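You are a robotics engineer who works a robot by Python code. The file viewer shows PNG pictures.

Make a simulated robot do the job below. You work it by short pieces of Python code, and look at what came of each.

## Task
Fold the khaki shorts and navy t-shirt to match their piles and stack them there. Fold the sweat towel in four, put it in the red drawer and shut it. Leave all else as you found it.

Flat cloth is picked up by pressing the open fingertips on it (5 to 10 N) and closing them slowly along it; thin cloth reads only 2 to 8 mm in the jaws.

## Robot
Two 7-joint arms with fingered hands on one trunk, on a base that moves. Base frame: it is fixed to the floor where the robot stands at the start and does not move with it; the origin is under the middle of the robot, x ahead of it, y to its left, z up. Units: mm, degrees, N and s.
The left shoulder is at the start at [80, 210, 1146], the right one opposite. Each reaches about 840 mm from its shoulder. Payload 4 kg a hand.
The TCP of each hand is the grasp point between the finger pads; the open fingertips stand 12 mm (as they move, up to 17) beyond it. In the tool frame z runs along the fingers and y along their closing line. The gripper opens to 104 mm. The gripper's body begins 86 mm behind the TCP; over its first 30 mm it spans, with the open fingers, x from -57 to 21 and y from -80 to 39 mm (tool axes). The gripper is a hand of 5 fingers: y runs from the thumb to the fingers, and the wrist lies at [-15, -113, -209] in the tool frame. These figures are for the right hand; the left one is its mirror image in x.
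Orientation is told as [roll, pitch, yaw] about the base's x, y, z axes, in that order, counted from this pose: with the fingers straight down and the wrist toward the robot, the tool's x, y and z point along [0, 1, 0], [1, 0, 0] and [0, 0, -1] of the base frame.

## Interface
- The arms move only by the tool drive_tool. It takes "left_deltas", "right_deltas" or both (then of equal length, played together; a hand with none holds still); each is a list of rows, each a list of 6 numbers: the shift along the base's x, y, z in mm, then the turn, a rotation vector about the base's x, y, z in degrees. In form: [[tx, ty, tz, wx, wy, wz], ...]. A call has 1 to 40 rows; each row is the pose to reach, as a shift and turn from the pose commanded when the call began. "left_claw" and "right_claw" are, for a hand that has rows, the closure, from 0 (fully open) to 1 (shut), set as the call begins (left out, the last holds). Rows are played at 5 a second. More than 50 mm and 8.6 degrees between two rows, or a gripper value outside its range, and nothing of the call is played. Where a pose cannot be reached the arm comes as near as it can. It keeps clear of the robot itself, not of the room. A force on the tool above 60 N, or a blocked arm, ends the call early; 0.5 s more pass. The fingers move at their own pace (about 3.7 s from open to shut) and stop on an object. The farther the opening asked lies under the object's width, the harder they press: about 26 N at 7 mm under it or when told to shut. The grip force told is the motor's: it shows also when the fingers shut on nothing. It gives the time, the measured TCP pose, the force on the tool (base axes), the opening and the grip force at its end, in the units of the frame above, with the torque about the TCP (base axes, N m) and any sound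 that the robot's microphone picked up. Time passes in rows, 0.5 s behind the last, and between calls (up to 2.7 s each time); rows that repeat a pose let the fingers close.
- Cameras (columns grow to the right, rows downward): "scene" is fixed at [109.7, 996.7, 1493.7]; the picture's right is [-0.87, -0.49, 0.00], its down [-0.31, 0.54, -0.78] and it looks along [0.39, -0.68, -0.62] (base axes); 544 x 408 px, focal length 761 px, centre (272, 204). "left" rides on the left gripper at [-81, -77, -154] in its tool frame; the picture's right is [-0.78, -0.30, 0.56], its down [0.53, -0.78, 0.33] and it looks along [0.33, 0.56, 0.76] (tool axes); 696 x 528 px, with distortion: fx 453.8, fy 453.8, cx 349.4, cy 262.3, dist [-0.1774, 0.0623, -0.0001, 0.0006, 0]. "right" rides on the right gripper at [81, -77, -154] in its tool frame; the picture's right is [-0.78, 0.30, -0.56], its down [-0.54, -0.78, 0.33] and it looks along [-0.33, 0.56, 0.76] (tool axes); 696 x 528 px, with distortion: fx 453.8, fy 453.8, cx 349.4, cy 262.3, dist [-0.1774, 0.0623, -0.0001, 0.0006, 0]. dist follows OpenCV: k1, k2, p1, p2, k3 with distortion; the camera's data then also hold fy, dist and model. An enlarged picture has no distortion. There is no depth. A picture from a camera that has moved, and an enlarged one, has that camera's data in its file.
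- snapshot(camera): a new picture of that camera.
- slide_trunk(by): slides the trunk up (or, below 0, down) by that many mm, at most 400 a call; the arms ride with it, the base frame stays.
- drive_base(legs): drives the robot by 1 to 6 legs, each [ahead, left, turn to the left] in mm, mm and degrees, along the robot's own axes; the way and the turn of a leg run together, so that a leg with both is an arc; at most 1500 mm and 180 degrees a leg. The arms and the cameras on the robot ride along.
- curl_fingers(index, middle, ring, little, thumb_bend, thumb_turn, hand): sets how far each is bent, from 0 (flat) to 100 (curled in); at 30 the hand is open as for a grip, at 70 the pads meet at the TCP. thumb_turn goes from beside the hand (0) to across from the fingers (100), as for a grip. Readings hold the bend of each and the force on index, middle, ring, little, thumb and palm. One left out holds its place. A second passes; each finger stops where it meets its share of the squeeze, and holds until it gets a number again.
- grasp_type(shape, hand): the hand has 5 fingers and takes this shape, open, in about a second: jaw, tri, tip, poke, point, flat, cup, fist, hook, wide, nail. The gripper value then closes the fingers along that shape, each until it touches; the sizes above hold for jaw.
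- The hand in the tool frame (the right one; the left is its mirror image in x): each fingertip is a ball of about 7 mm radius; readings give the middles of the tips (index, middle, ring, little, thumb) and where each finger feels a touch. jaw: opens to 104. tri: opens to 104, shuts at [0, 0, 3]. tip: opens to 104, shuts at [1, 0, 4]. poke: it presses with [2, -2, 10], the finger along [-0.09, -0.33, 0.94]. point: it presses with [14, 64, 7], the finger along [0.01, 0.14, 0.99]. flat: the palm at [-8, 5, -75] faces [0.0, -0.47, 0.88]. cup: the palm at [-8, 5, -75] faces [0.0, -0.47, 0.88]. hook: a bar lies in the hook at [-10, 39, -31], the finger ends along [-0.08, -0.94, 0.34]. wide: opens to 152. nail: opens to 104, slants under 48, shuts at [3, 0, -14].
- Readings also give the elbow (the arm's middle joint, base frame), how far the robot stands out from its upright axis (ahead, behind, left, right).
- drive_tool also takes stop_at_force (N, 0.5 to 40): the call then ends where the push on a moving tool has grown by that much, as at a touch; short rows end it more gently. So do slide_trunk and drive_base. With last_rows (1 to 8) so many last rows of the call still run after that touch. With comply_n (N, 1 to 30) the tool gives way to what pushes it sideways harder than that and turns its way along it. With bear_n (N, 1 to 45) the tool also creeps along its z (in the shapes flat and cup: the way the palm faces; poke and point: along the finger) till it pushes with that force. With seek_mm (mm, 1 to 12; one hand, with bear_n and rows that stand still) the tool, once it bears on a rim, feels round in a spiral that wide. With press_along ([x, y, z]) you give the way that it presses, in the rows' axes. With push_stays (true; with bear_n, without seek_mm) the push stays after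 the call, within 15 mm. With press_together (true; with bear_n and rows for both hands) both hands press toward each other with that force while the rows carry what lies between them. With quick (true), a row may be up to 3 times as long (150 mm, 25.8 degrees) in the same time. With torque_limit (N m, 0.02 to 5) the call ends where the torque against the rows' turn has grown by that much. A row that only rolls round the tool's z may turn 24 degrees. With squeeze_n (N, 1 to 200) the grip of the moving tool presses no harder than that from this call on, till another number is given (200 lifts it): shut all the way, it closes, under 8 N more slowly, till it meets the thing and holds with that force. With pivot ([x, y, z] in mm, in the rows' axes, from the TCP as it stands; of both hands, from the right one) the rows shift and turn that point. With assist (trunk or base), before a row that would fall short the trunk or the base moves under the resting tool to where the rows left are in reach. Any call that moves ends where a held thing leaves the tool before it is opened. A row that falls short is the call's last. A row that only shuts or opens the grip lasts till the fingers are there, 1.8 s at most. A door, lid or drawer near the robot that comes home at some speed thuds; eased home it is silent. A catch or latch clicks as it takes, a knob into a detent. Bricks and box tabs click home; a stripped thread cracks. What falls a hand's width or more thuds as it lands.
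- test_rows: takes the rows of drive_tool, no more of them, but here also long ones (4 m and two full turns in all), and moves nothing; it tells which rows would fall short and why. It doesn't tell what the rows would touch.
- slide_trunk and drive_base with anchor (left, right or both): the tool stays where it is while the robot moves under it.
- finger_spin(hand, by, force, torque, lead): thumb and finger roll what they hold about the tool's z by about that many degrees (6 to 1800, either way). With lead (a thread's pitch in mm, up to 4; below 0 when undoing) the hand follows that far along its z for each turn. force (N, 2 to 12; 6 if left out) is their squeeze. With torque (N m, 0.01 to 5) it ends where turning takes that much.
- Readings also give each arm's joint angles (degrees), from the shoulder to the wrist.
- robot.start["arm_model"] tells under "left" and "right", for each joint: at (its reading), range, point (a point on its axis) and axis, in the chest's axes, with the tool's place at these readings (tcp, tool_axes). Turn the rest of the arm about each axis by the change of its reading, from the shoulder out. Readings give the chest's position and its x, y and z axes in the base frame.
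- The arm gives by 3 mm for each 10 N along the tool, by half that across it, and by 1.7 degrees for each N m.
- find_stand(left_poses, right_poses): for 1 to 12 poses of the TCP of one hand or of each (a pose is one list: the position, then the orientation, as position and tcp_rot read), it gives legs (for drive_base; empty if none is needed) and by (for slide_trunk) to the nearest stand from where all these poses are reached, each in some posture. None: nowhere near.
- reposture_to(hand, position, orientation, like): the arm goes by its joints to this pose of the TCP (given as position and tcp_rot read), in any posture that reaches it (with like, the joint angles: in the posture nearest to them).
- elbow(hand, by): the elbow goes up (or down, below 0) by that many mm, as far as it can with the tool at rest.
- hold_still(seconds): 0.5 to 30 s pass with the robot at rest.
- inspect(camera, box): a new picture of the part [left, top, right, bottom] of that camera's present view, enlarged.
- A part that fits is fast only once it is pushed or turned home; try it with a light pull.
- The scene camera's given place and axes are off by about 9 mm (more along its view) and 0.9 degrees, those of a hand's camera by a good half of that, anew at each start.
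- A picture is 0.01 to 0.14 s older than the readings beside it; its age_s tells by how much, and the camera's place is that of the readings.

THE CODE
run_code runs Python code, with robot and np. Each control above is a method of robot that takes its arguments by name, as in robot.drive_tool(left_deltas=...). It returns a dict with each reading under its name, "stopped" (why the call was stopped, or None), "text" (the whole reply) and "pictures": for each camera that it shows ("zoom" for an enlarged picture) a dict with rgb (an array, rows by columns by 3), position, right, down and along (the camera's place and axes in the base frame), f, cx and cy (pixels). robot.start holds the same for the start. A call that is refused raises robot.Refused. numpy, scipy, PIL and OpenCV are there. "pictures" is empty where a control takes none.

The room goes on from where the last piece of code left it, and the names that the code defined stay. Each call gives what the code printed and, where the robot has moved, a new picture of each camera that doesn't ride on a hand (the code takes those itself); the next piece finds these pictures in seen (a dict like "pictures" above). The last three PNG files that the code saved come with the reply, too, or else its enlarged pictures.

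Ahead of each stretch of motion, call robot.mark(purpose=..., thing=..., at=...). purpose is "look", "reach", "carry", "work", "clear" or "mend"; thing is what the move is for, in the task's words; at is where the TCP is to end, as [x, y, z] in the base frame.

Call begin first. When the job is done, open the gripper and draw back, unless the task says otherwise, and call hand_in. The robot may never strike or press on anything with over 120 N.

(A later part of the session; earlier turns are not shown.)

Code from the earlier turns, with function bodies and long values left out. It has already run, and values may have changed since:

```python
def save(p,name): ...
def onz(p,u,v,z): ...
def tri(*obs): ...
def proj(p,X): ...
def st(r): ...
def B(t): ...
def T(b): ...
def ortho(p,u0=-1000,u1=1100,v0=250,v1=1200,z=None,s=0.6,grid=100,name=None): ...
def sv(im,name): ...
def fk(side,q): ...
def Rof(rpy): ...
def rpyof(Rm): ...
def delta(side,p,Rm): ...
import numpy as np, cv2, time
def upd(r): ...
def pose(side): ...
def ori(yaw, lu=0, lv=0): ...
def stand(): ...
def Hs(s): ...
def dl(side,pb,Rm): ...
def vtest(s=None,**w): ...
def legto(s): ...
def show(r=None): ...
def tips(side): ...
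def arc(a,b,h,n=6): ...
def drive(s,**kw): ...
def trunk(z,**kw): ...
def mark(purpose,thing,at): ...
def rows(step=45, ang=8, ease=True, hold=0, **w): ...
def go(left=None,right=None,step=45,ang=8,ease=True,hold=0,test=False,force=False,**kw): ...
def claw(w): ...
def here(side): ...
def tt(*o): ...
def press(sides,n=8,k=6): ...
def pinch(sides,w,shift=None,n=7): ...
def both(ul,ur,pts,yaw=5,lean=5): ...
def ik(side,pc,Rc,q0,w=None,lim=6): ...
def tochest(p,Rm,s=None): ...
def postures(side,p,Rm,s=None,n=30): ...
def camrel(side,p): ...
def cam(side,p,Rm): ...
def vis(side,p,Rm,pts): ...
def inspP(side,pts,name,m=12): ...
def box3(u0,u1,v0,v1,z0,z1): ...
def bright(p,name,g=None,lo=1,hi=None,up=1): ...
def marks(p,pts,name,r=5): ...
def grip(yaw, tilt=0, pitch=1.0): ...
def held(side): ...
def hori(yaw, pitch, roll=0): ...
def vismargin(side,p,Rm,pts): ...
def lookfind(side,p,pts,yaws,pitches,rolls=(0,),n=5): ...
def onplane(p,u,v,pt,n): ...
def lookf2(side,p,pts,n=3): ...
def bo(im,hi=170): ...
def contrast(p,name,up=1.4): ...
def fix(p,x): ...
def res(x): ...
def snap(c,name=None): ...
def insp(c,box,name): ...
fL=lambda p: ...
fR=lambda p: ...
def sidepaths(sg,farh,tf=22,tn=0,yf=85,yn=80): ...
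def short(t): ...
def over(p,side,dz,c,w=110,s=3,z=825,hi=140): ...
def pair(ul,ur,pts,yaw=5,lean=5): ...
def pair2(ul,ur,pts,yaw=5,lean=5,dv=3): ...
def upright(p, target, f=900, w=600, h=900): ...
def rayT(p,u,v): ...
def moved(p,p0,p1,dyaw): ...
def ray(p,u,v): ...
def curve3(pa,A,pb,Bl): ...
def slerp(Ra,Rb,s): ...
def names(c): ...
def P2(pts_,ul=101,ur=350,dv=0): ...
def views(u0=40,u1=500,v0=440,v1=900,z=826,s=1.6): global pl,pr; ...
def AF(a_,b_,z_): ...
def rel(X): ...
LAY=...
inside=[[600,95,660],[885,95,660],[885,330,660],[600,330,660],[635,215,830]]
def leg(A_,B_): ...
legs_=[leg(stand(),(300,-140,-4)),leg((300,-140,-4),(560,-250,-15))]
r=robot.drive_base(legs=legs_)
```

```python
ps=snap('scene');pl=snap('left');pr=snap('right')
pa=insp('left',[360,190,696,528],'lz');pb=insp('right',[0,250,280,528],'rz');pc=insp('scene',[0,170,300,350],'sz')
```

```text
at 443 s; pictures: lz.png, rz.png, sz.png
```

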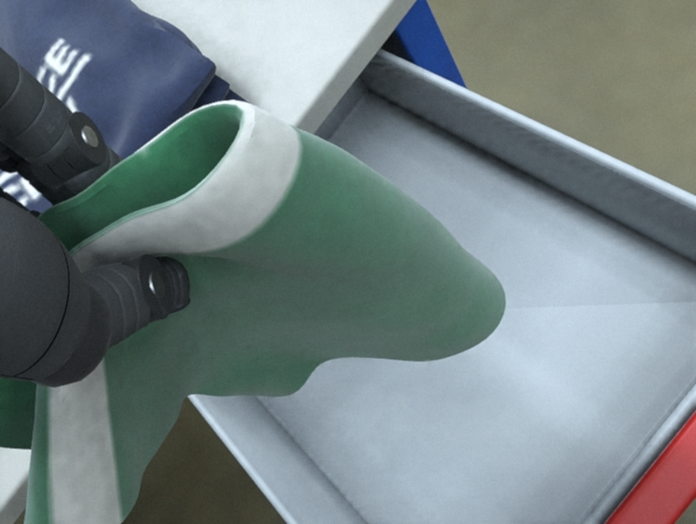

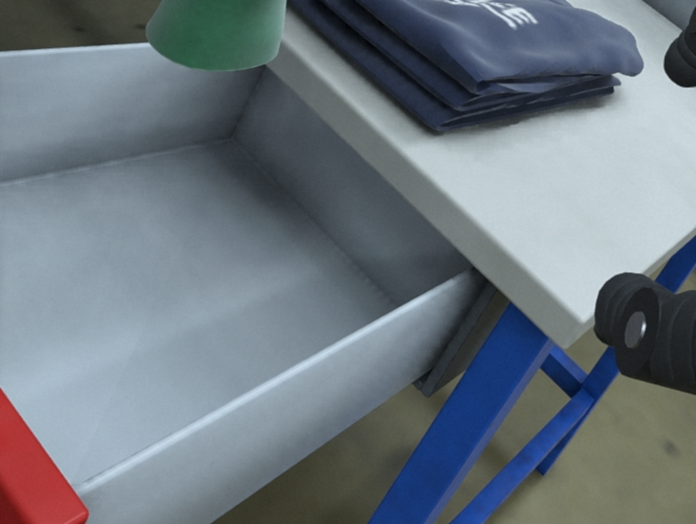

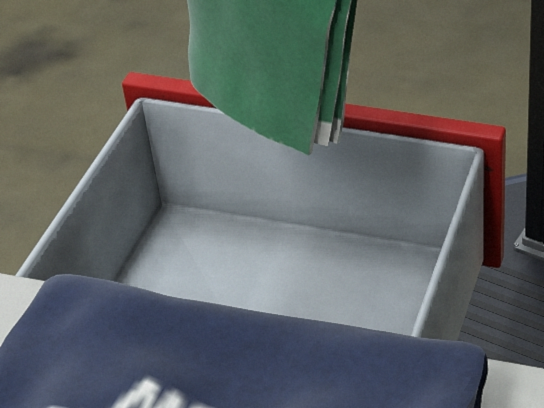

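```python
from scipy.optimize import least_squares
def lined(p_,u_,v_,P_,dirn):
    o_,d_=rayT(p_,u_,v_);n_=np.cross(d_,dirn);n_/=np.linalg.norm(n_);return (np.array(P_)-o_)@n_
eu,ev,ez=np.eye(3)
def resd(q):
    ul,ur,vf,vb,zf,zr=q;out=[]
    # floor lines
    for u_,v_ in [(5,182),(120,160),(232,138)]: out.append(lined(pb,u_,v_,[ul,0,zf],ev))
    for u_,v_ in [(260,165),(395,303)]: out.append(lined(pb,u_,v_,[0,vb,zf],eu))
    for u_,v_ in [(372,90),(530,175),(690,264)]: out.append(lined(pa,u_,v_,[ur,0,zf],ev))
    for u_,v_ in [(262,402),(365,520)]: out.append(lined(pa,u_,v_,[ul,0,zf],ev))
    for u_,v_ in [(345,113),(365,92)]: out.append(lined(pa,u_,v_,[0,vb,zf],eu))
    for u_,v_ in [(165,205),(440,248)]: out.append(0.5*lined(pc,u_,v_,[0,vf,zf],eu))
    out.append(0.5*lined(pc,120,278,[ur,0,zf],ev))
    # rims (middle of the wall's top, 4 mm outside)
    for u_,v_ in [(5,53),(145,46)]: out.append(lined(pb,u_,v_,[ul-4,0,zr],ev))
    for u_,v_ in [(85,488),(280,380),(465,275)]: out.append(lined(pb,u_,v_,[ur+4,0,zr],ev))
    for u_,v_ in [(385,54),(540,126),(690,198)]: out.append(lined(pa,u_,v_,[ur+4,0,zr],ev))
    for u_,v_ in [(195,400),(288,520)]: out.append(lined(pa,u_,v_,[ul-4,0,zr],ev))
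    for u_,v_ in [(140,100),(22,272)]: out.append(0.5*lined(pc,u_,v_,[ur+4,0,zr],ev))
    for u_,v_ in [(480,152),(417,333)]: out.append(0.5*lined(pc,u_,v_,[ul-4,0,zr],ev))
    for u_,v_ in [(145,100),(478,150)]: out.append(0.5*lined(pc,u_,v_,[0,vf-4,zr],eu))
    for u_,v_ in [(690,392),(592,520)]: out.append(lined(pa,u_,v_,[0,vf-4,zr],eu))
    return out
sol=least_squares(resd,[595,890,90,350,650,760]);print(sol.x.round(),np.round(sol.fun,1))
print('table corner top',tt((pa,415,0),(pb,582,322)) if False else '', T(onz(pb,583,320,821)).round(),T(onz(pl,563,133,821)).round())
print('packet bottom spine',tt((pl,590,400),(pr,92,288)),' free corner',T(onz(ps,172,231,885)).round())
for u_,v_ in [(110,200),(172,231),(207,70),(101,45)]: print(onplane(ps,u_,v_,[705,206,1000],[0.43,0.9,0]).round())
```

```text
[587. 874.  96. 401. 657. 773.] [ 1.4  0.2 -0.9  0.6 -0.5 -3.1  0.1  4.1 -0.1  2.   1.6 -1.6  1.8  2.1
 -2.3  0.9 -1.2  1.5 -0.2 -1.5 -0.7  0.5  2.4 -0.4  1.7 -1.9 -2.9 -3.3
 -3.6  1.7  3.  -1.2 -1.7]
table corner top  [971. 333. 821.] [970. 334. 821.]
packet bottom spine (array([762.7, 160.6, 901. ]), [9.7, 9.7])  free corner [672. 253. 885.]
[793. 164. 844.]
[687. 214. 850.]
[ 616.  249. 1111.]
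[ 765.  178. 1088.]
at 443 s; pictures: none, as the robot has not moved
```

```python
mark('carry','sweat towel',[655,215,870])
trunk(1150)
Rw=hori(48,22,-10)
w_=dict(left=[([672,212,975],hori(-62,-4)),([656,215,935],hori(-90,-12)),([654,215,868],hori(-90,-16))],
        right=[([1000,75,985],slerp(pose('right')[1] if False else hori(43,42,10),Rw,0.35)),([990,80,975],slerp(hori(43,42,10),Rw,0.7)),([985,85,965],Rw)])
print(vtest(**w_),vismargin('right',[985,85,965],Rw,inside))
go(**w_,step=22,ang=6)
held('left')
pl=snap('left','l0');pr=snap('right','r0')
```

```text
t 444.6 stopped None stand [ 557.9 -252.7  -15.1 1150.4]
  left p [705.3 206.1 991.7] z [0.04, 0.07, -1.0] y [0.43, 0.9, 0.09] F [-1.   1.2 -0.2] w 0.0 g 25.7 ff [0.0, 0.1, 0.0, 0.0, 0.0, 0.1] elbow [ 379.8  161.8 1044. ]
  right p [1010.    69.6  991. ] z [-0.45, 0.49, -0.74] y [-0.37, 0.66, 0.66] F [ 1.4 -0.8 -1.8] w 49.9 g 0.1 ff [0.0, 0.0, 0.0, 0.0, 0.0, 0.0] elbow [ 971.8 -289.9  928. ]
every row is in reach 20.372510027544347
rows 16 wall 21
t 449.1 stopped None stand [ 557.9 -252.7  -15.1 1150.6]
  left p [653.7 216.  867.5] z [-0.27, 0.0, -0.96] y [0.96, 0.0, -0.27] F [ 0.6 -0.3 -0.7] w 0.0 g 26.4 ff [0.0, 0.0, 0.0, 0.1, 0.1, 0.0] elbow [ 327.3  141.6 1009. ]
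  right p [984.5  85.6 964.7] z [-0.28, 0.25, -0.93] y [-0.79, 0.49, 0.37] F [ 0.2 -1.2 -0.2] w 49.9 g 0.1 ff [0.1, 0.0, 0.0, 0.1, 0.1, 0.0] elbow [1025.5 -252.2  980. ]
  > left joints allow a turn about the tool's z of: [90.0, -180.0]
  > right joints allow a turn about the tool's z of: [220.0, -110.0]
left tip gap index/middle to thumb [19.8 18.8]
at 450 s; pictures: scene, l0.png, r0.png
```

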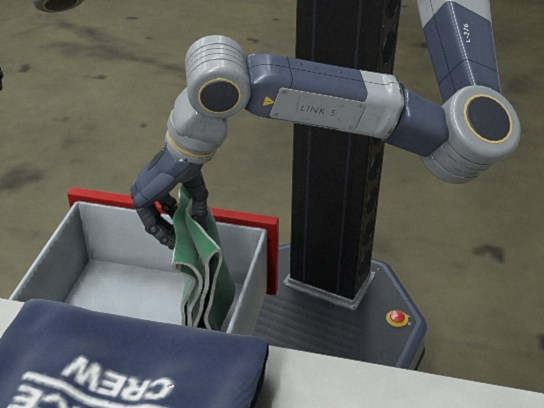

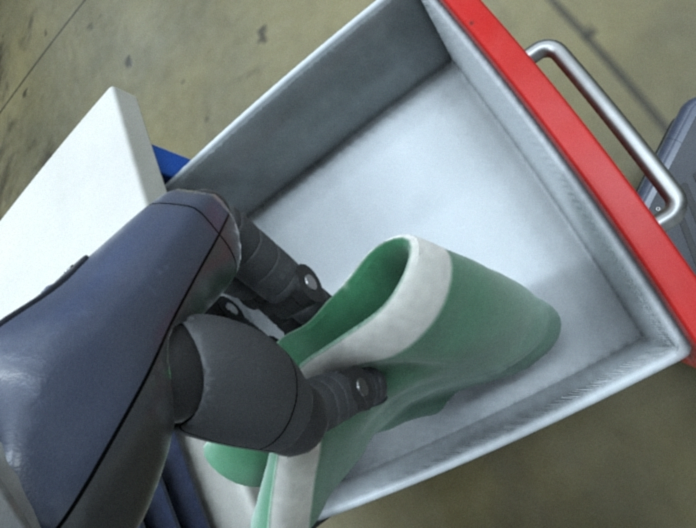

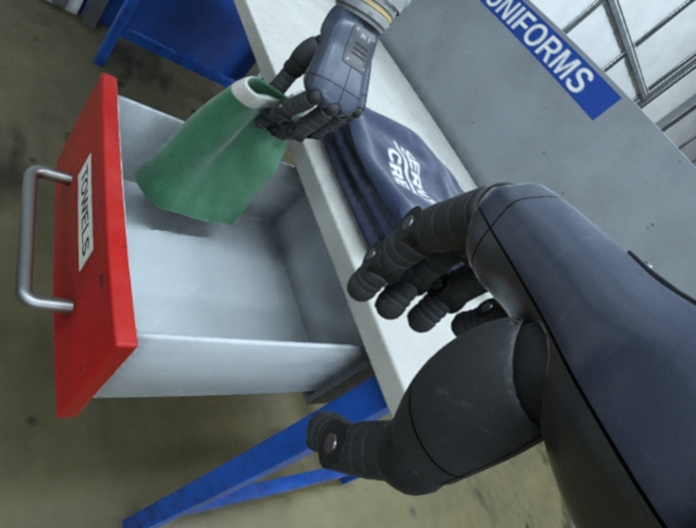

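```python
pc=insp('scene',[120,170,300,350],'sz');pb=insp('right',[110,50,340,260],'rz')
for z_ in (700,685,670): print(z_,[T(onz(pr,u_,v_,z_)).round().tolist() for u_,v_ in [(137,177),(165,208),(232,223)]],[T(onz(pl,u_,v_,z_)).round().tolist() for u_,v_ in [(560,325),(520,372),(440,412)]])
```

```text
700 [[621.0, 146.0, 700.0], [661.0, 178.0, 700.0], [658.0, 278.0, 700.0]] [[622.0, 141.0, 700.0], [607.0, 181.0, 700.0], [608.0, 248.0, 700.0]]
685 [[604.0, 154.0, 685.0], [646.0, 188.0, 685.0], [642.0, 292.0, 685.0]] [[622.0, 141.0, 685.0], [606.0, 184.0, 685.0], [607.0, 254.0, 685.0]]
670 [[587.0, 162.0, 670.0], [631.0, 198.0, 670.0], [627.0, 306.0, 670.0]] [[622.0, 142.0, 670.0], [605.0, 186.0, 670.0], [606.0, 259.0, 670.0]]
at 450 s; pictures: sz.png, rz.png
```

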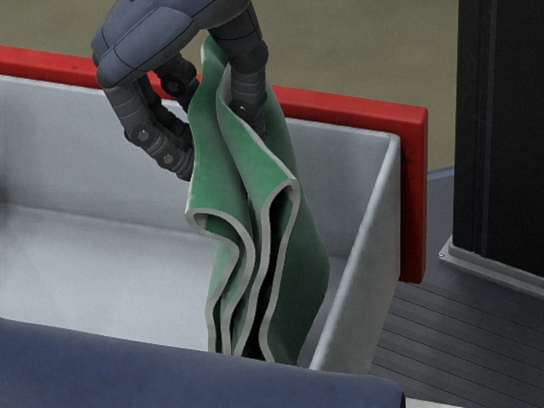

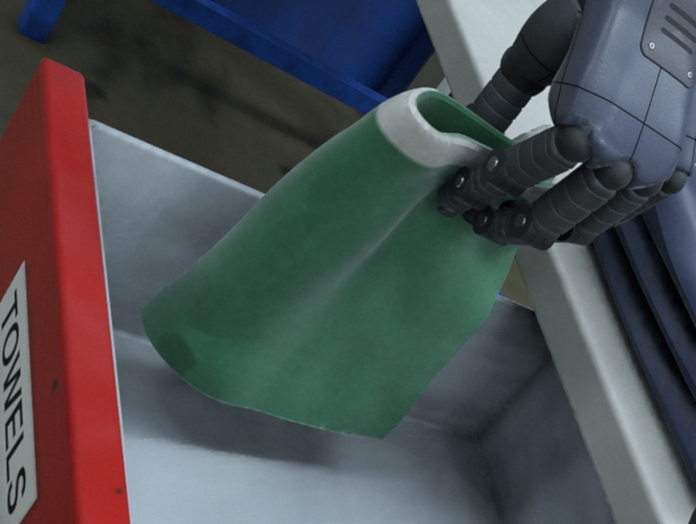

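```python
lw=[([678,216,830],hori(-90,-20)),([728,216,797],hori(-90,-22)),([770,216,752],hori(-90,-21)),([792,216,702],hori(-90,-19))]
print(vtest(left=lw))
mark('carry','sweat towel',[792,216,702])
r=go(left=lw,step=14,ang=4)
held('left')
pl=snap('left','l0');pr=snap('right','r0')
```

```text
every row is in reach
rows 17 wall 18
t 453.9 stopped None stand [ 557.9 -252.7  -15.1 1150.7]
  left p [791.9 215.6 702. ] z [-0.33, 0.0, -0.94] y [0.94, -0.0, -0.33] F [-0.6  0.4  0.5] w 0.0 g 26.3 ff [0.0, 0.0, 0.0, 0.0, 0.0, 0.0] elbow [479.7 112.7 992. ]
  right p [984.5  85.6 964.7] z [-0.28, 0.25, -0.93] y [-0.79, 0.49, 0.37] F [ 0.4 -1.2 -0.3] w 49.9 g 0.0 ff [0.0, 0.0, 0.1, 0.0, 0.0, 0.0] elbow [1025.5 -252.2  980. ]
  > left joints allow a turn about the tool's z of: [20.0, -100.0]
left tip gap index/middle to thumb [19.8 19. ]
at 454 s; pictures: scene, l0.png, r0.png
```

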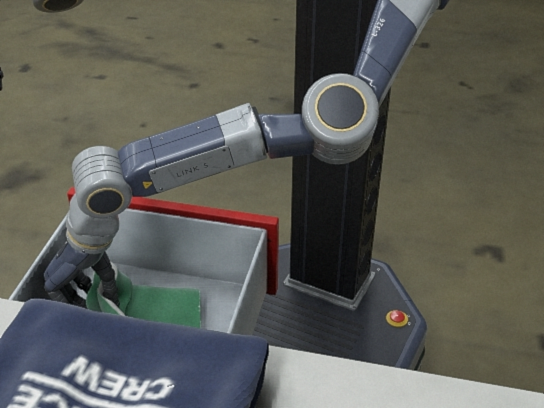

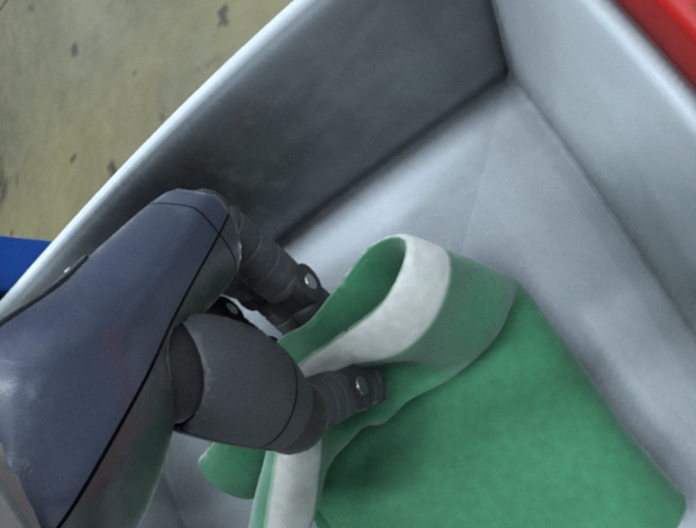

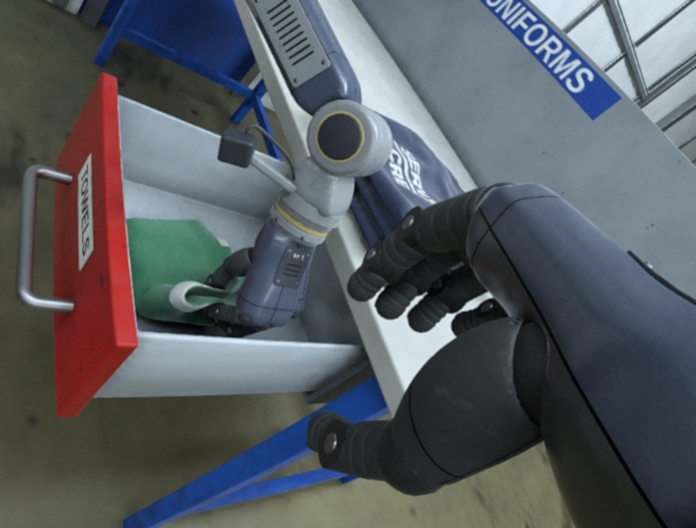

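```python
pc=insp('scene',[60,240,240,350],'sz');pb=insp('right',[110,180,290,345],'rz')
sv(ortho(pr,580,880,90,400,z=677,s=2.2,grid=50),'oo')
```

```text
at 454 s; pictures: sz.png, rz.png, oo.png
```

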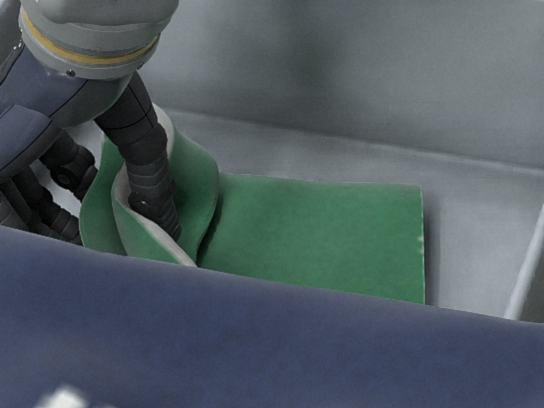

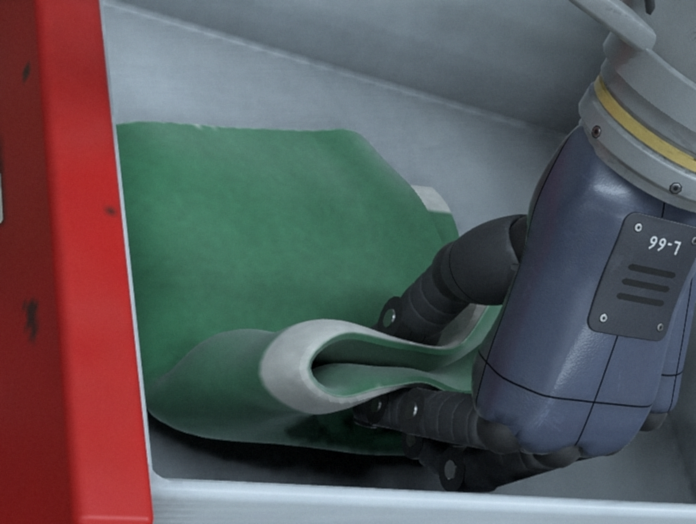

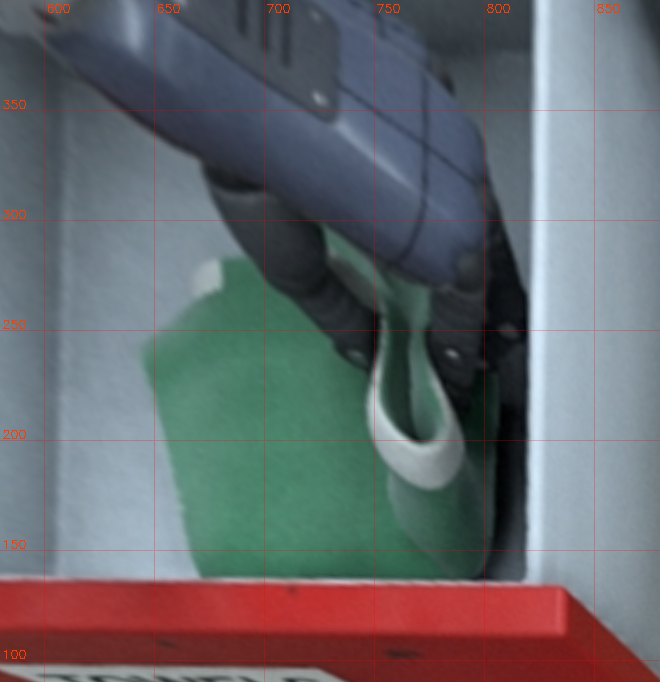

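```python
pa=insp('left',[400,260,696,528],'lz');pb=insp('right',[170,200,250,270],'rz')
print('spine tail',tt((pl,684,503),(pc,421,186)))
print('kink',tt((pl,516,283),(pc,220,174)))
sv(np.hstack([ortho(pl,580,880,90,400,z=677,s=2.2,grid=50),ortho(pc,580,880,90,400,z=677,s=2.2,grid=50)]),'oo')
```

```text
spine tail (array([680.2, 135.3, 672.4]), [5.4, 5.4])
kink (array([786.1, 144.8, 663.9]), [2.8, 2.8])
at 454 s; pictures: lz.png, rz.png, oo.png
```

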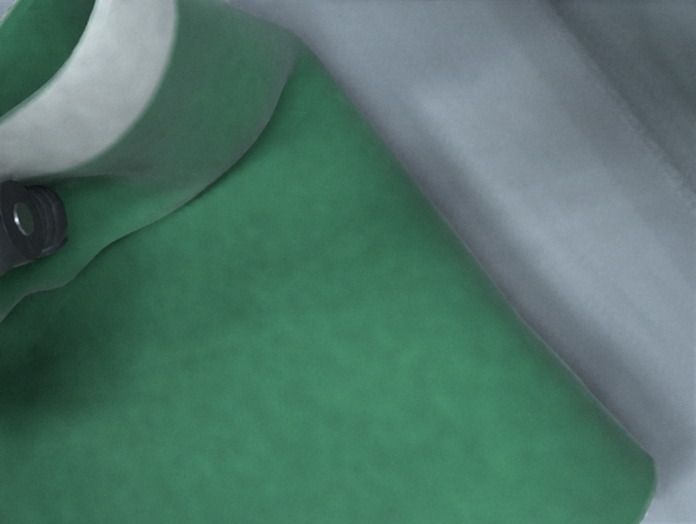

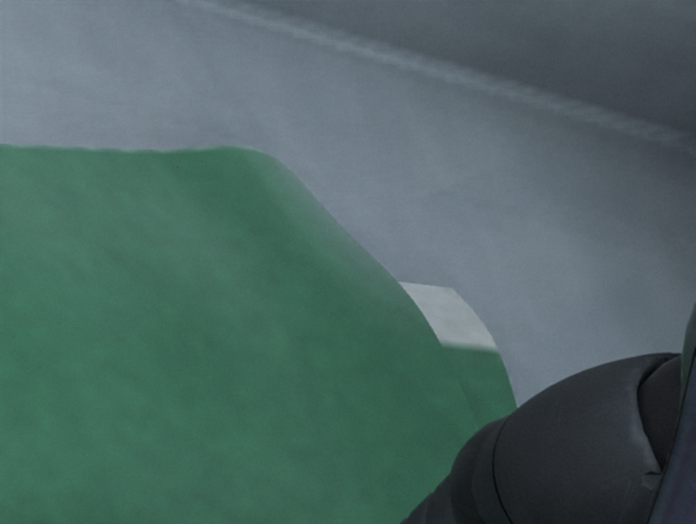

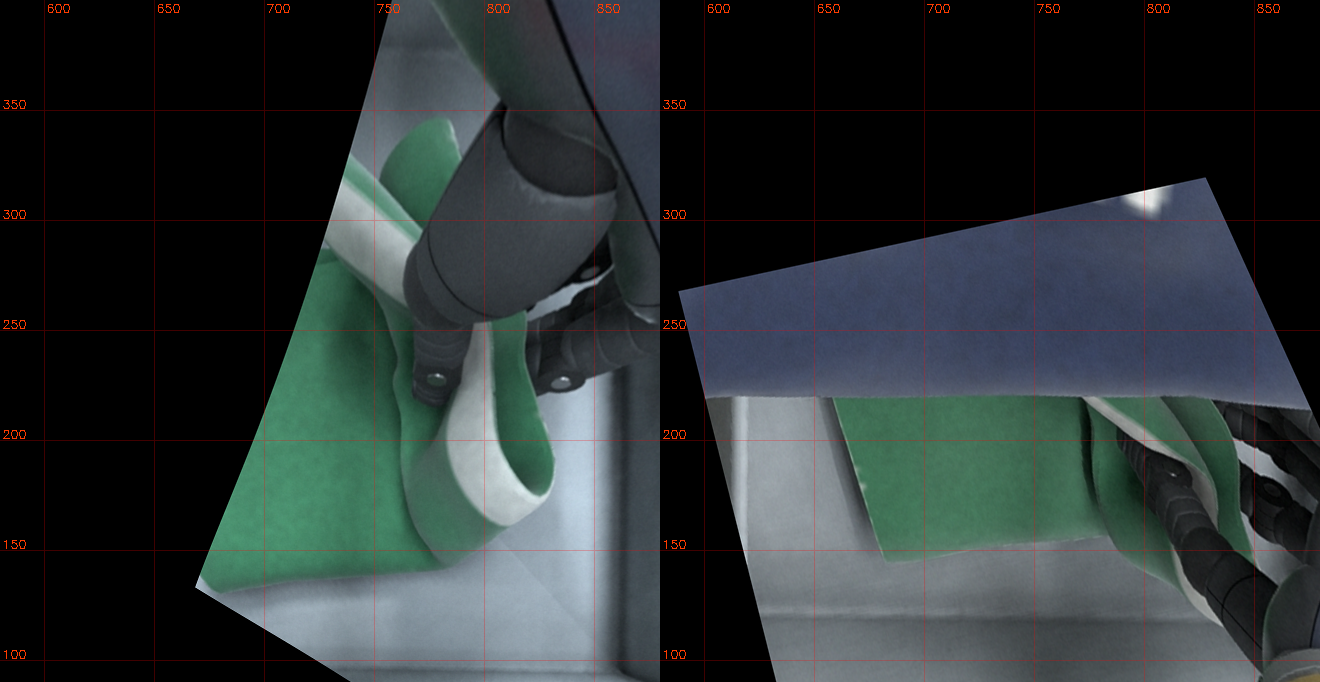

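```python
lw=[([794,216,706],hori(-90,-16)),([800,216,730],hori(-90,-10)),([808,216,765],hori(-90,-8)),([800,214,810],hori(-88,-10))]
print(vtest(left=lw))
mark('clear','sweat towel',[800,214,810])
r=go(left=lw,step=9,ang=3,left_claw=claw(36))
pl=snap('left','l0');pr=snap('right','r0');pc=insp('scene',[30,220,240,360],'sz')
```

```text
every row is in reach
rows 14 wall 8
t 457.2 stopped None stand [ 557.9 -252.7  -15.1 1150.3]
  left p [800.1 213.9 809.7] z [-0.17, -0.01, -0.99] y [0.99, 0.03, -0.17] F [-0.1  1.7 -2.8] w 35.2 g 0.1 ff [0.0, 0.0, 0.0, 0.0, 0.1, 0.1] elbow [ 434.6  136.3 1005. ]
  right p [984.5  85.6 964.7] z [-0.28, 0.25, -0.93] y [-0.79, 0.49, 0.37] F [ 0.4 -0.8 -0.3] w 49.9 g 0.1 ff [0.0, 0.0, 0.1, 0.1, 0.1, 0.0] elbow [1025.5 -252.2  979. ]
  > left joints allow a turn about the tool's z of: [50.0, -130.0]
at 457 s; pictures: scene, l0.png, r0.png, sz.png
```

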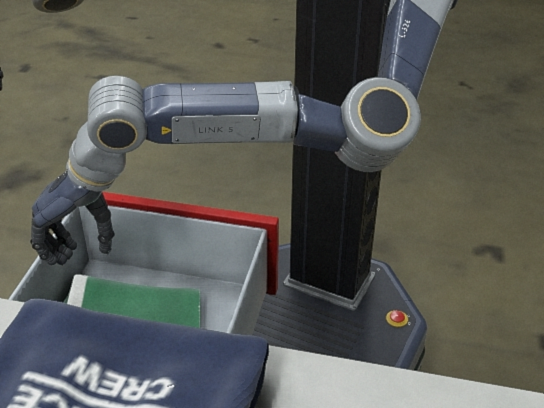

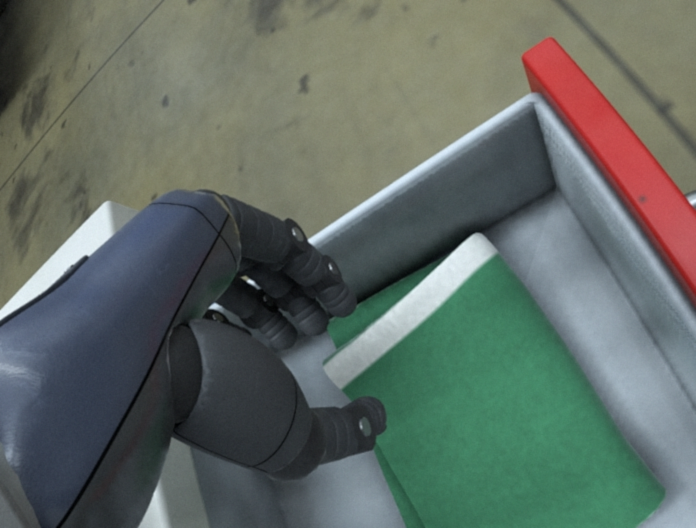

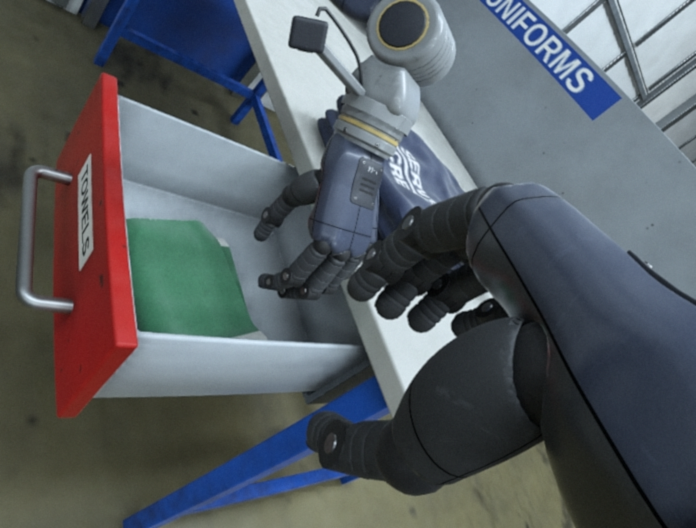

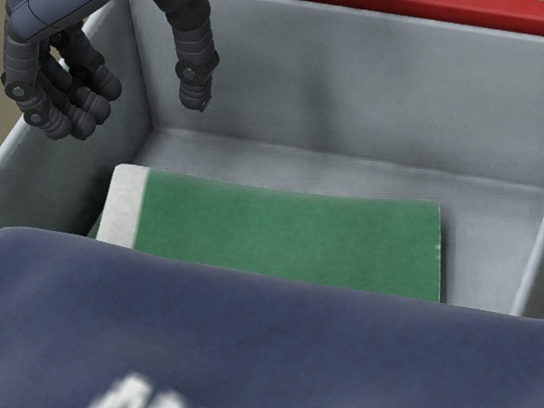

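```python
pk=[[640,130,680],[870,140,680],[870,310,670],[640,290,670]]
for P in ([660,260,900],[620,250,920],[640,280,940],[680,280,920]):
    o=[(round(vismargin('left',P,hori(y_,p_),pk)),y_,p_) for y_ in range(-100,-39,10) for p_ in range(-20,21,5)]
    o.sort(reverse=True);print(P,o[:3])
sv(np.hstack([ortho(pl,580,900,90,400,z=680,s=2.2,grid=50),ortho(pr,580,900,90,400,z=680,s=2.2,grid=50)]),'oo')
```

```text
[660, 260, 900] [(58, -80, -15), (54, -70, -15), (54, -80, -10)]
[620, 250, 920] [(67, -60, -10), (66, -50, -15), (63, -70, -5)]
[640, 280, 940] [(63, -60, -20), (63, -80, -15), (56, -90, -15)]
[680, 280, 920] [(60, -60, -20), (55, -80, -20), (54, -70, -20)]
at 457 s; pictures: oo.png
```

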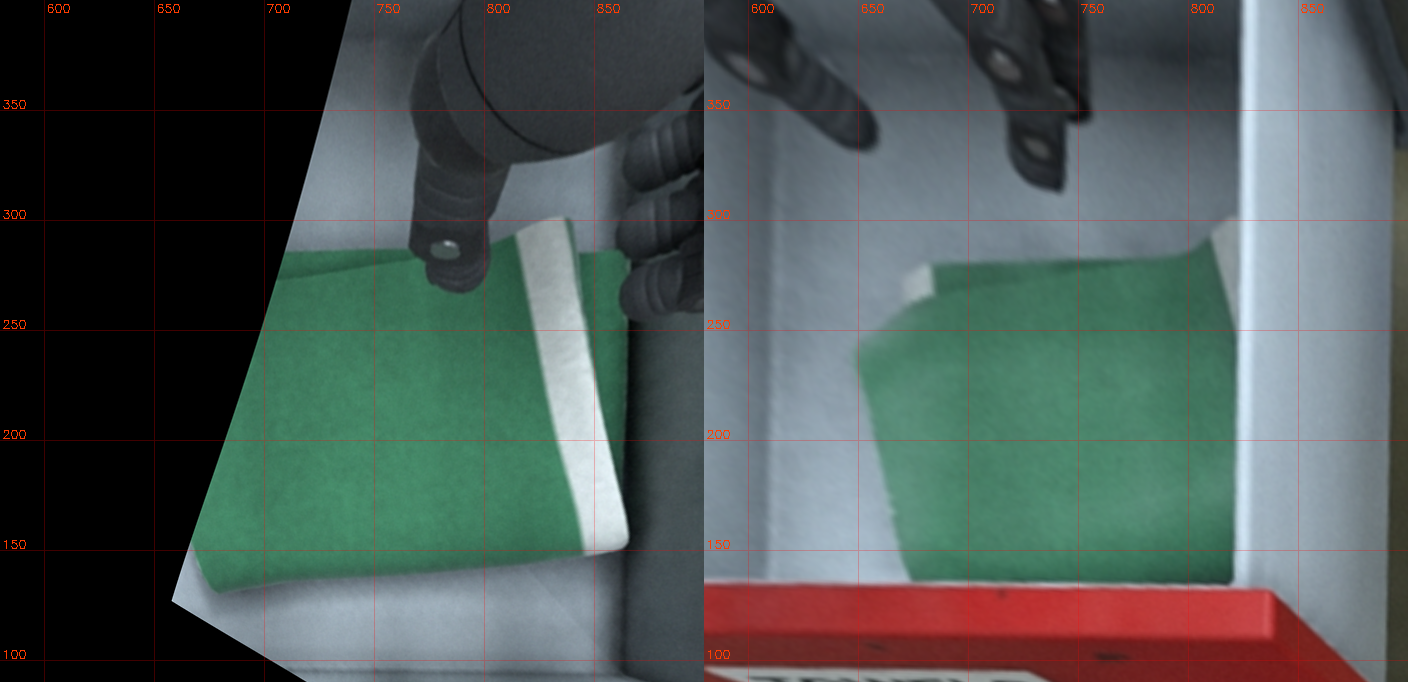

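```python
lw=[([750,228,860],hori(-78,-12)),([675,250,890],hori(-62,-14))]
print(vtest(left=lw),vismargin('left',*lw[-1],pk))
mark('clear','sweat towel',[675,250,890])
r=go(left=lw,step=30,ang=6)
pl=snap('left','l0');pa=insp('left',[330,170,696,500],'lz')
sv(ortho(pl,580,900,90,400,z=678,s=2.4,grid=25),'oo')
```

```text
every row is in reach 34.683726958381925
rows 7 wall 2
t 459.1 stopped None stand [ 557.9 -252.7  -15.1 1149.3]
  left p [675.3 250.1 890.5] z [-0.21, -0.12, -0.97] y [0.86, 0.46, -0.24] F [-0.5  1.2 -2.4] w 35.0 g 0.1 ff [0.0, 0.0, 0.1, 0.0, 0.0, 0.1] elbow [ 343.   151.4 1022. ]
  right p [984.7  85.7 964.6] z [-0.28, 0.25, -0.93] y [-0.79, 0.49, 0.37] F [ 0.7 -0.7 -0.1] w 49.9 g 0.1 ff [0.0, 0.1, 0.0, 0.0, 0.1, 0.0] elbow [1025.5 -252.2  979. ]
  > left joints allow a turn about the tool's z of: [90.0, -140.0]
at 459 s; pictures: scene, l0.png, lz.png, oo.png
```

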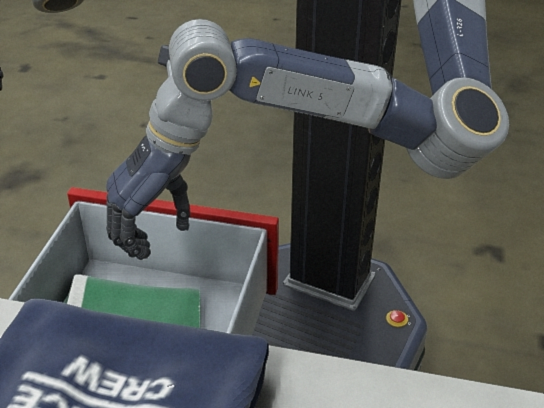

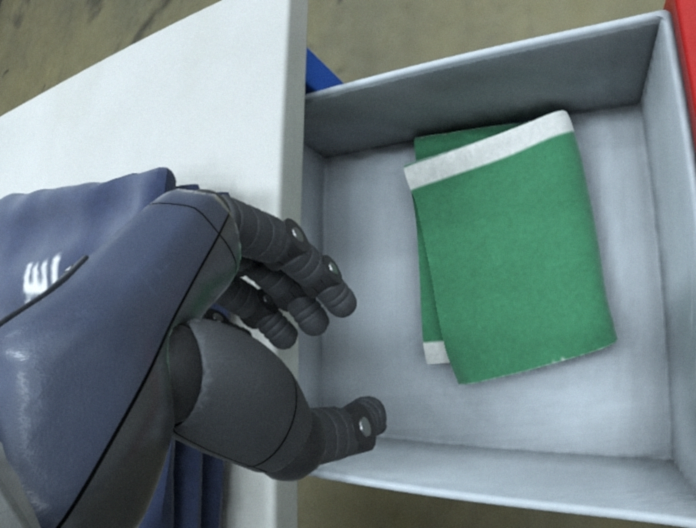

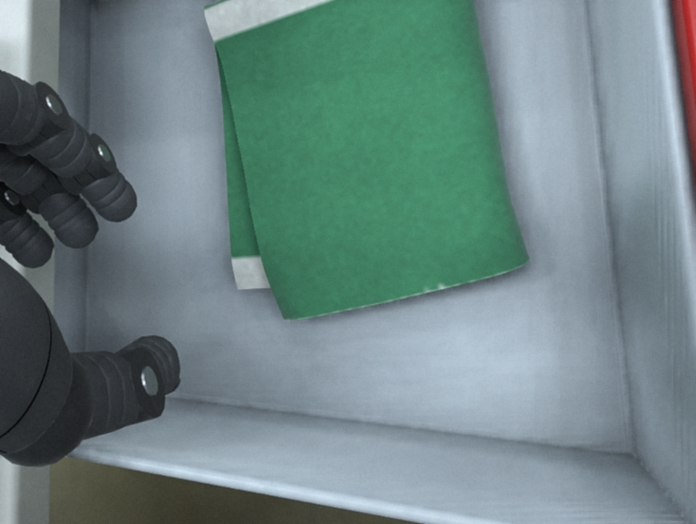

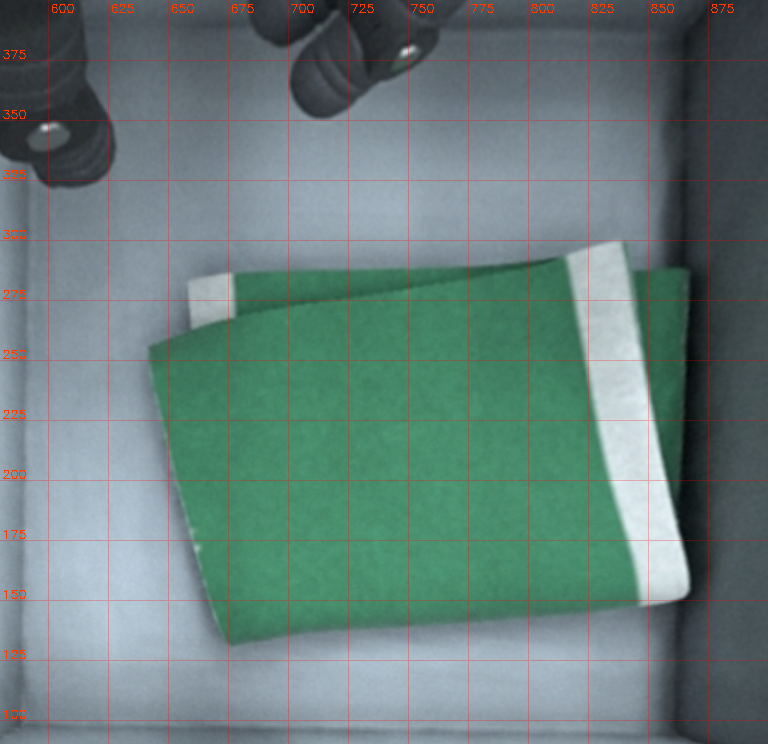

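```python
pr=snap('right');pb=insp('right',[0,60,200,430],'rz')
for nm,u_,v_ in (('inner far',117,78),('inner near',137,346)): print(nm,onplane(pr,u_,v_,[0,87,0],[0,1,0]).round())
for z_ in (780,790):
    print(z_,[T(onz(pr,u_,v_,z_)).round().tolist() for u_,v_ in ((102,73),(117,347))])
for vf in (66,72):
    A_=[onplane(pr,u_,v_,[0,vf,0],[0,1,0]) for u_,v_ in ((70,179),(70,306),(57,417))];print(vf,np.round(A_).tolist())
    print('  bar',[T(onz(pr,u_,v_,A_[0][2]/2+A_[1][2]/2)).round().tolist() for u_,v_ in ((29,185),(25,235),(23,285))])
print('cabinet',[onplane(pr,u_,v_,[885,0,0],[1,0,0]).round().tolist() for u_,v_ in ((305,392),(362,350))])
```

```text
inner far [563.  87. 783.]
inner near [885.  87. 772.]
780 [[560.0, 71.0, 780.0], [891.0, 68.0, 780.0]]
790 [[577.0, 66.0, 790.0], [896.0, 63.0, 790.0]]
66 [[652.0, 66.0, 698.0], [805.0, 66.0, 690.0], [890.0, 66.0, 634.0]]
  bar [[671.0, 26.0, 694.0], [736.0, 25.0, 694.0], [791.0, 25.0, 694.0]]
72 [[633.0, 72.0, 680.0], [794.0, 72.0, 671.0], [883.0, 72.0, 613.0]]
  bar [[653.0, 30.0, 676.0], [721.0, 29.0, 676.0], [779.0, 29.0, 676.0]]
cabinet [[885.0, 364.0, 654.0], [885.0, 349.0, 776.0]]
at 459 s; pictures: right.png, rz.png
```

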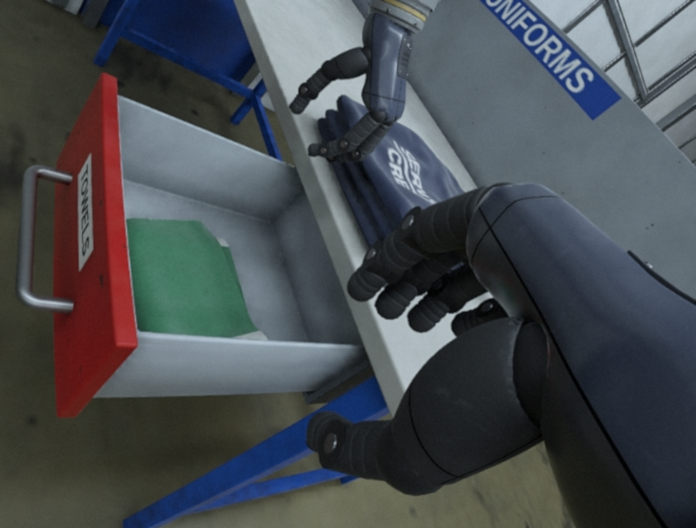

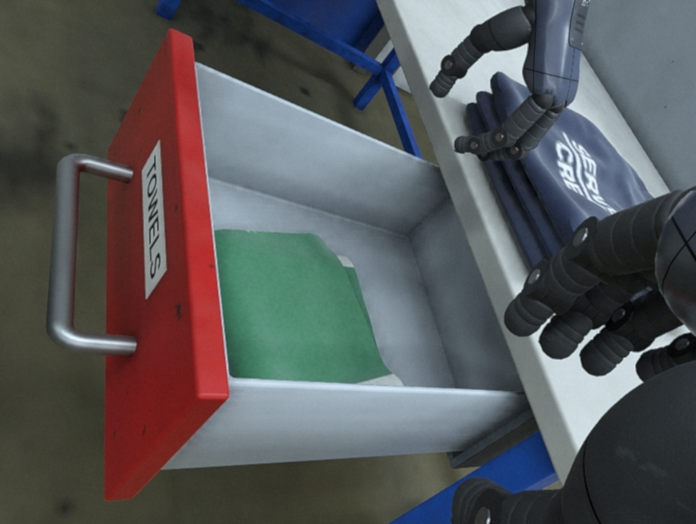

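```python
RP=hori(0,32)
w_=dict(left=[([600,225,950],hori(-52,-5)),([520,190,985],hori(-42,5)),([470,160,1000],hori(-40,10))],
        right=[([900,-25,860],hori(18,28,-4)),([790,-40,745],hori(4,32)),([720,-22,675],RP)])
print(vtest(left=w_['left']+[w_['left'][-1]]*2,right=w_['right']+[([720,140,675],RP),([720,295,675],RP)]))
```

```text
every row is in reach
at 459 s; pictures: scene
```

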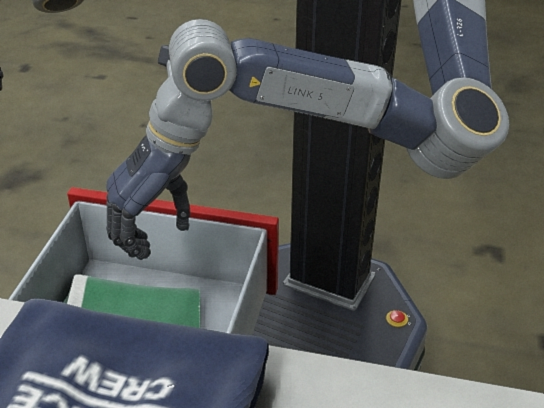

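```python
mark('reach','red drawer handle',[720,-22,675])
go(**w_,step=32,ang=7,right_claw=claw(8))
pl=snap('left','l0');pr=snap('right','r0')
print(tips('right'))
```

```text
rows 15 wall 4
t 463.7 stopped None stand [ 557.9 -252.7  -15.1 1150.5]
  left p [469.6 160.1 999.6] z [0.11, 0.13, -0.99] y [0.63, 0.76, 0.17] F [-1.8  1.3 -0.3] w 35.0 g 0.0 ff [0.1, 0.1, 0.1, 0.0, 0.1, 0.0] elbow [181.5   3.9 955. ]
  right p [720.5 -21.6 675.3] z [0.01, 0.53, -0.85] y [-0.01, 0.85, 0.53] F [-0.4 -0.9 -0.6] w 7.8 g 0.1 ff [0.1, 0.0, 0.1, 0.0, 0.0, 0.0] elbow [ 520.4 -198.7 1001. ]
  > left joints allow a turn about the tool's z of: [180.0, -80.0]
  > right joints allow a turn about the tool's z of: [40.0, -30.0]
[[714.4 -10.2 677.6]
 [731.6 -10.1 677.4]
 [747.5 -10.8 681.8]
 [761.8 -16.2 693.2]
 [720.6 -30.2 667. ]]
at 464 s; pictures: scene, l0.png, r0.png
```

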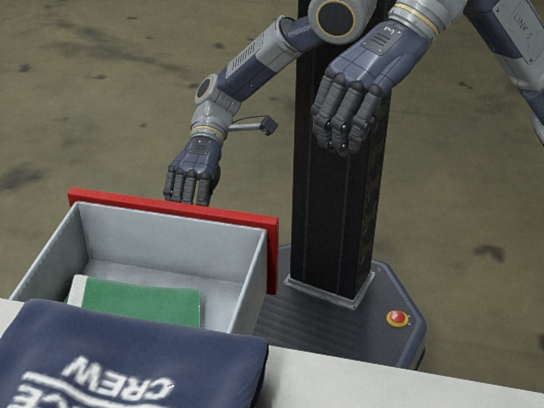

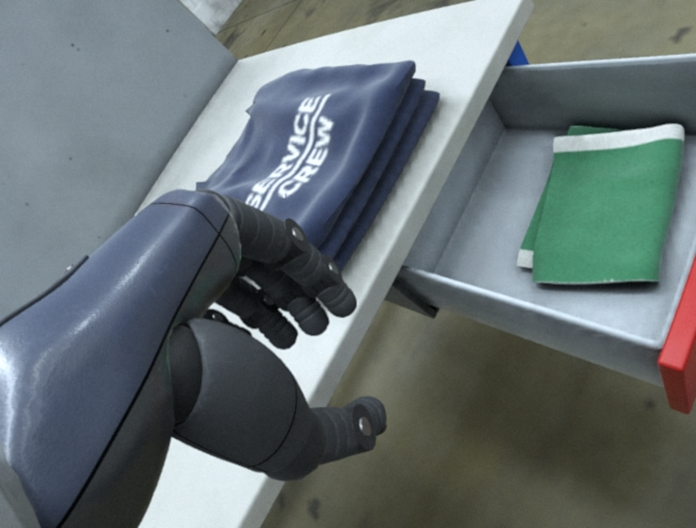

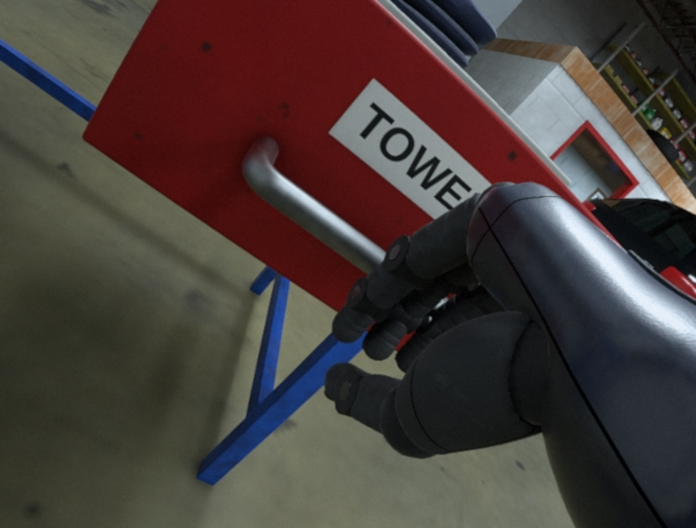

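```python
zb=[onplane(pr,u_,v_,[0,25,0],[0,1,0]).round() for u_,v_ in ((275,188),(370,258))];print(zb)
if 685<zb[1][2]<720:
    mark('work','red drawer',[720,235,675])
    r=go(right=[([720,10,675],RP),([720,235,675],RP)],step=14)
    pl=snap('left','l0');pr=snap('right','r0')
```

```text
[array([660.,  25., 696.]), array([716.,  25., 695.])]
rows 20 wall 4
t 468.0 stopped None stand [ 557.8 -252.8  -15.1 1149.7]
  left p [469.6 160.1 999.8] z [0.11, 0.13, -0.99] y [0.63, 0.76, 0.17] F [-2.3  1.7 -0.4] w 35.0 g 0.0 ff [0.0, 0.0, 0.1, 0.0, 0.0, 0.0] elbow [180.8   5.2 955. ]
  right p [719.8 234.2 675. ] z [-0.0, 0.53, -0.85] y [-0.0, 0.85, 0.53] F [ 1.2 -3.  -0.5] w 8.3 g 0.0 ff [0.0, 2.5, 0.0, 0.1, 0.1, 0.0] elbow [ 570.6 -178.8  939. ]
  > right joints allow a turn about the tool's z of: [50.0, -50.0]
at 468 s; pictures: scene, l0.png, r0.png
```

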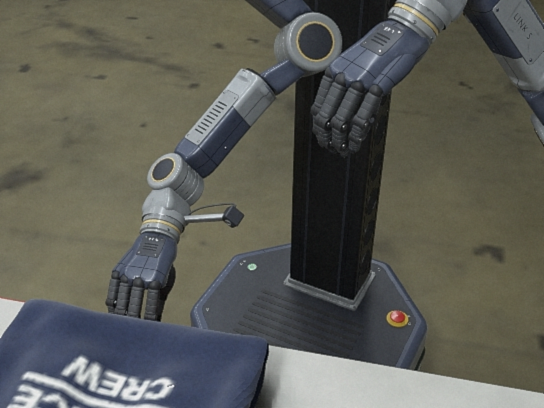

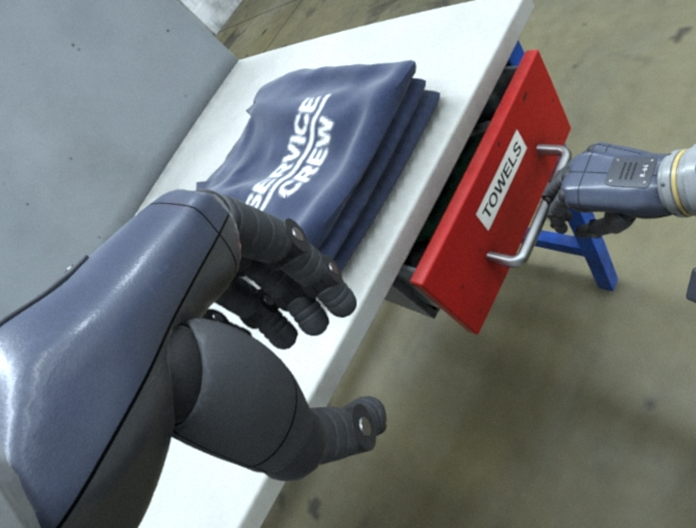

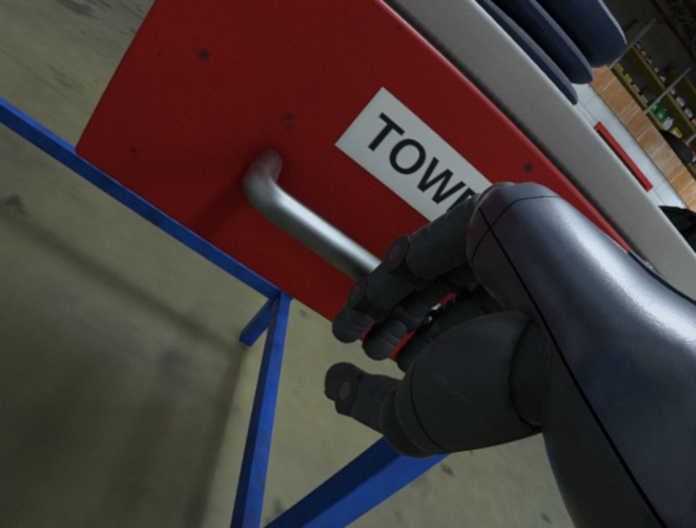

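```python
mark('work','red drawer',[720,272,675])
r=go(right=[([720,292,675],RP)],step=4,ease=False,stop_at_force=16)
print(r['text'][:900])
pl=snap('left','l0');pa=insp('left',[360,30,620,360],'lz')
```

```text
rows 15 wall 4
t 471.5 stopped None stand [ 557.9 -252.9  -15.1 1150.1]
  left p [ 469.3  159.2 1000. ] z [0.11, 0.13, -0.99] y [0.63, 0.76, 0.17] F [-2.6 -0.6  0. ] w 35.0 g 0.0 ff [0.0, 0.1, 0.0, 0.1, 0.0, 0.0] elbow [181.5   3.9 955. ]
  right p [720.5 289.9 676.8] z [-0.0, 0.53, -0.85] y [0.01, 0.85, 0.53] F [ -0.4 -13.3   2.4] w 6.9 g 0.1 ff [0.1, 9.5, 2.4, 0.1, 0.1, 0.1] elbow [ 600.9 -155.8  919. ]
  > right joints allow a turn about the tool's z of: [40.0, -10.0]
  > heard: click
time: 471.5
left_position: [400.2, 292.2, 1000.0]
left_tcp_rot: [0.1, -9.7, 67.5]
left_force: [-2.3, -1.3, 0.0]
left_wrist_torque: [0.09, -0.35, -0.25]
left_grip_width: 35.0
left_grasp_force: 0.0
left_shape: jaw
left_bend: [56.0, 56.0, 56.0, 56.0, 58.0, 100.0]
left_finger forces: [0.0, 0.1, 0.0, 0.1, 0.0, 0.0]
left_fingertips: [[-5.8, 25.7, 3.8], [11.3, 25.0, 3.9], [27.2, 25.4, -0.5], [42.8, 26.8, -12.3], [-0.2, -26.0, 2.8]]
left_joint angles: [68.1, 51.6, -53.8, 137.7, 62.6, -97.0, 17.7]
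left_elbow: [172.0, 58.0, 955.0]
right_position: [600.8, 492.1, 676.8]
right_tcp_rot: [0.3, -32.3, 106.9]
right_force: [3.6, -12.8, 2.4]
right_wrist_torque: [0.53, -0.07, -0.01]
right_grip_width: 6.9
right_grasp_force: 0.1
right_shape: jaw
right_bend: [67.0, 71.0, 68.0, 67.0, 67.0, 100.0]
right_finger forces: [0.1, 9.5, 2.4, 0.1, 0.1, 0.1]
right_fingertips: [[6.1, 11.0, 4.1], [-10.9, 4.3, 1.7], [-26.7,
at 472 s; pictures: scene, l0.png, lz.png
```

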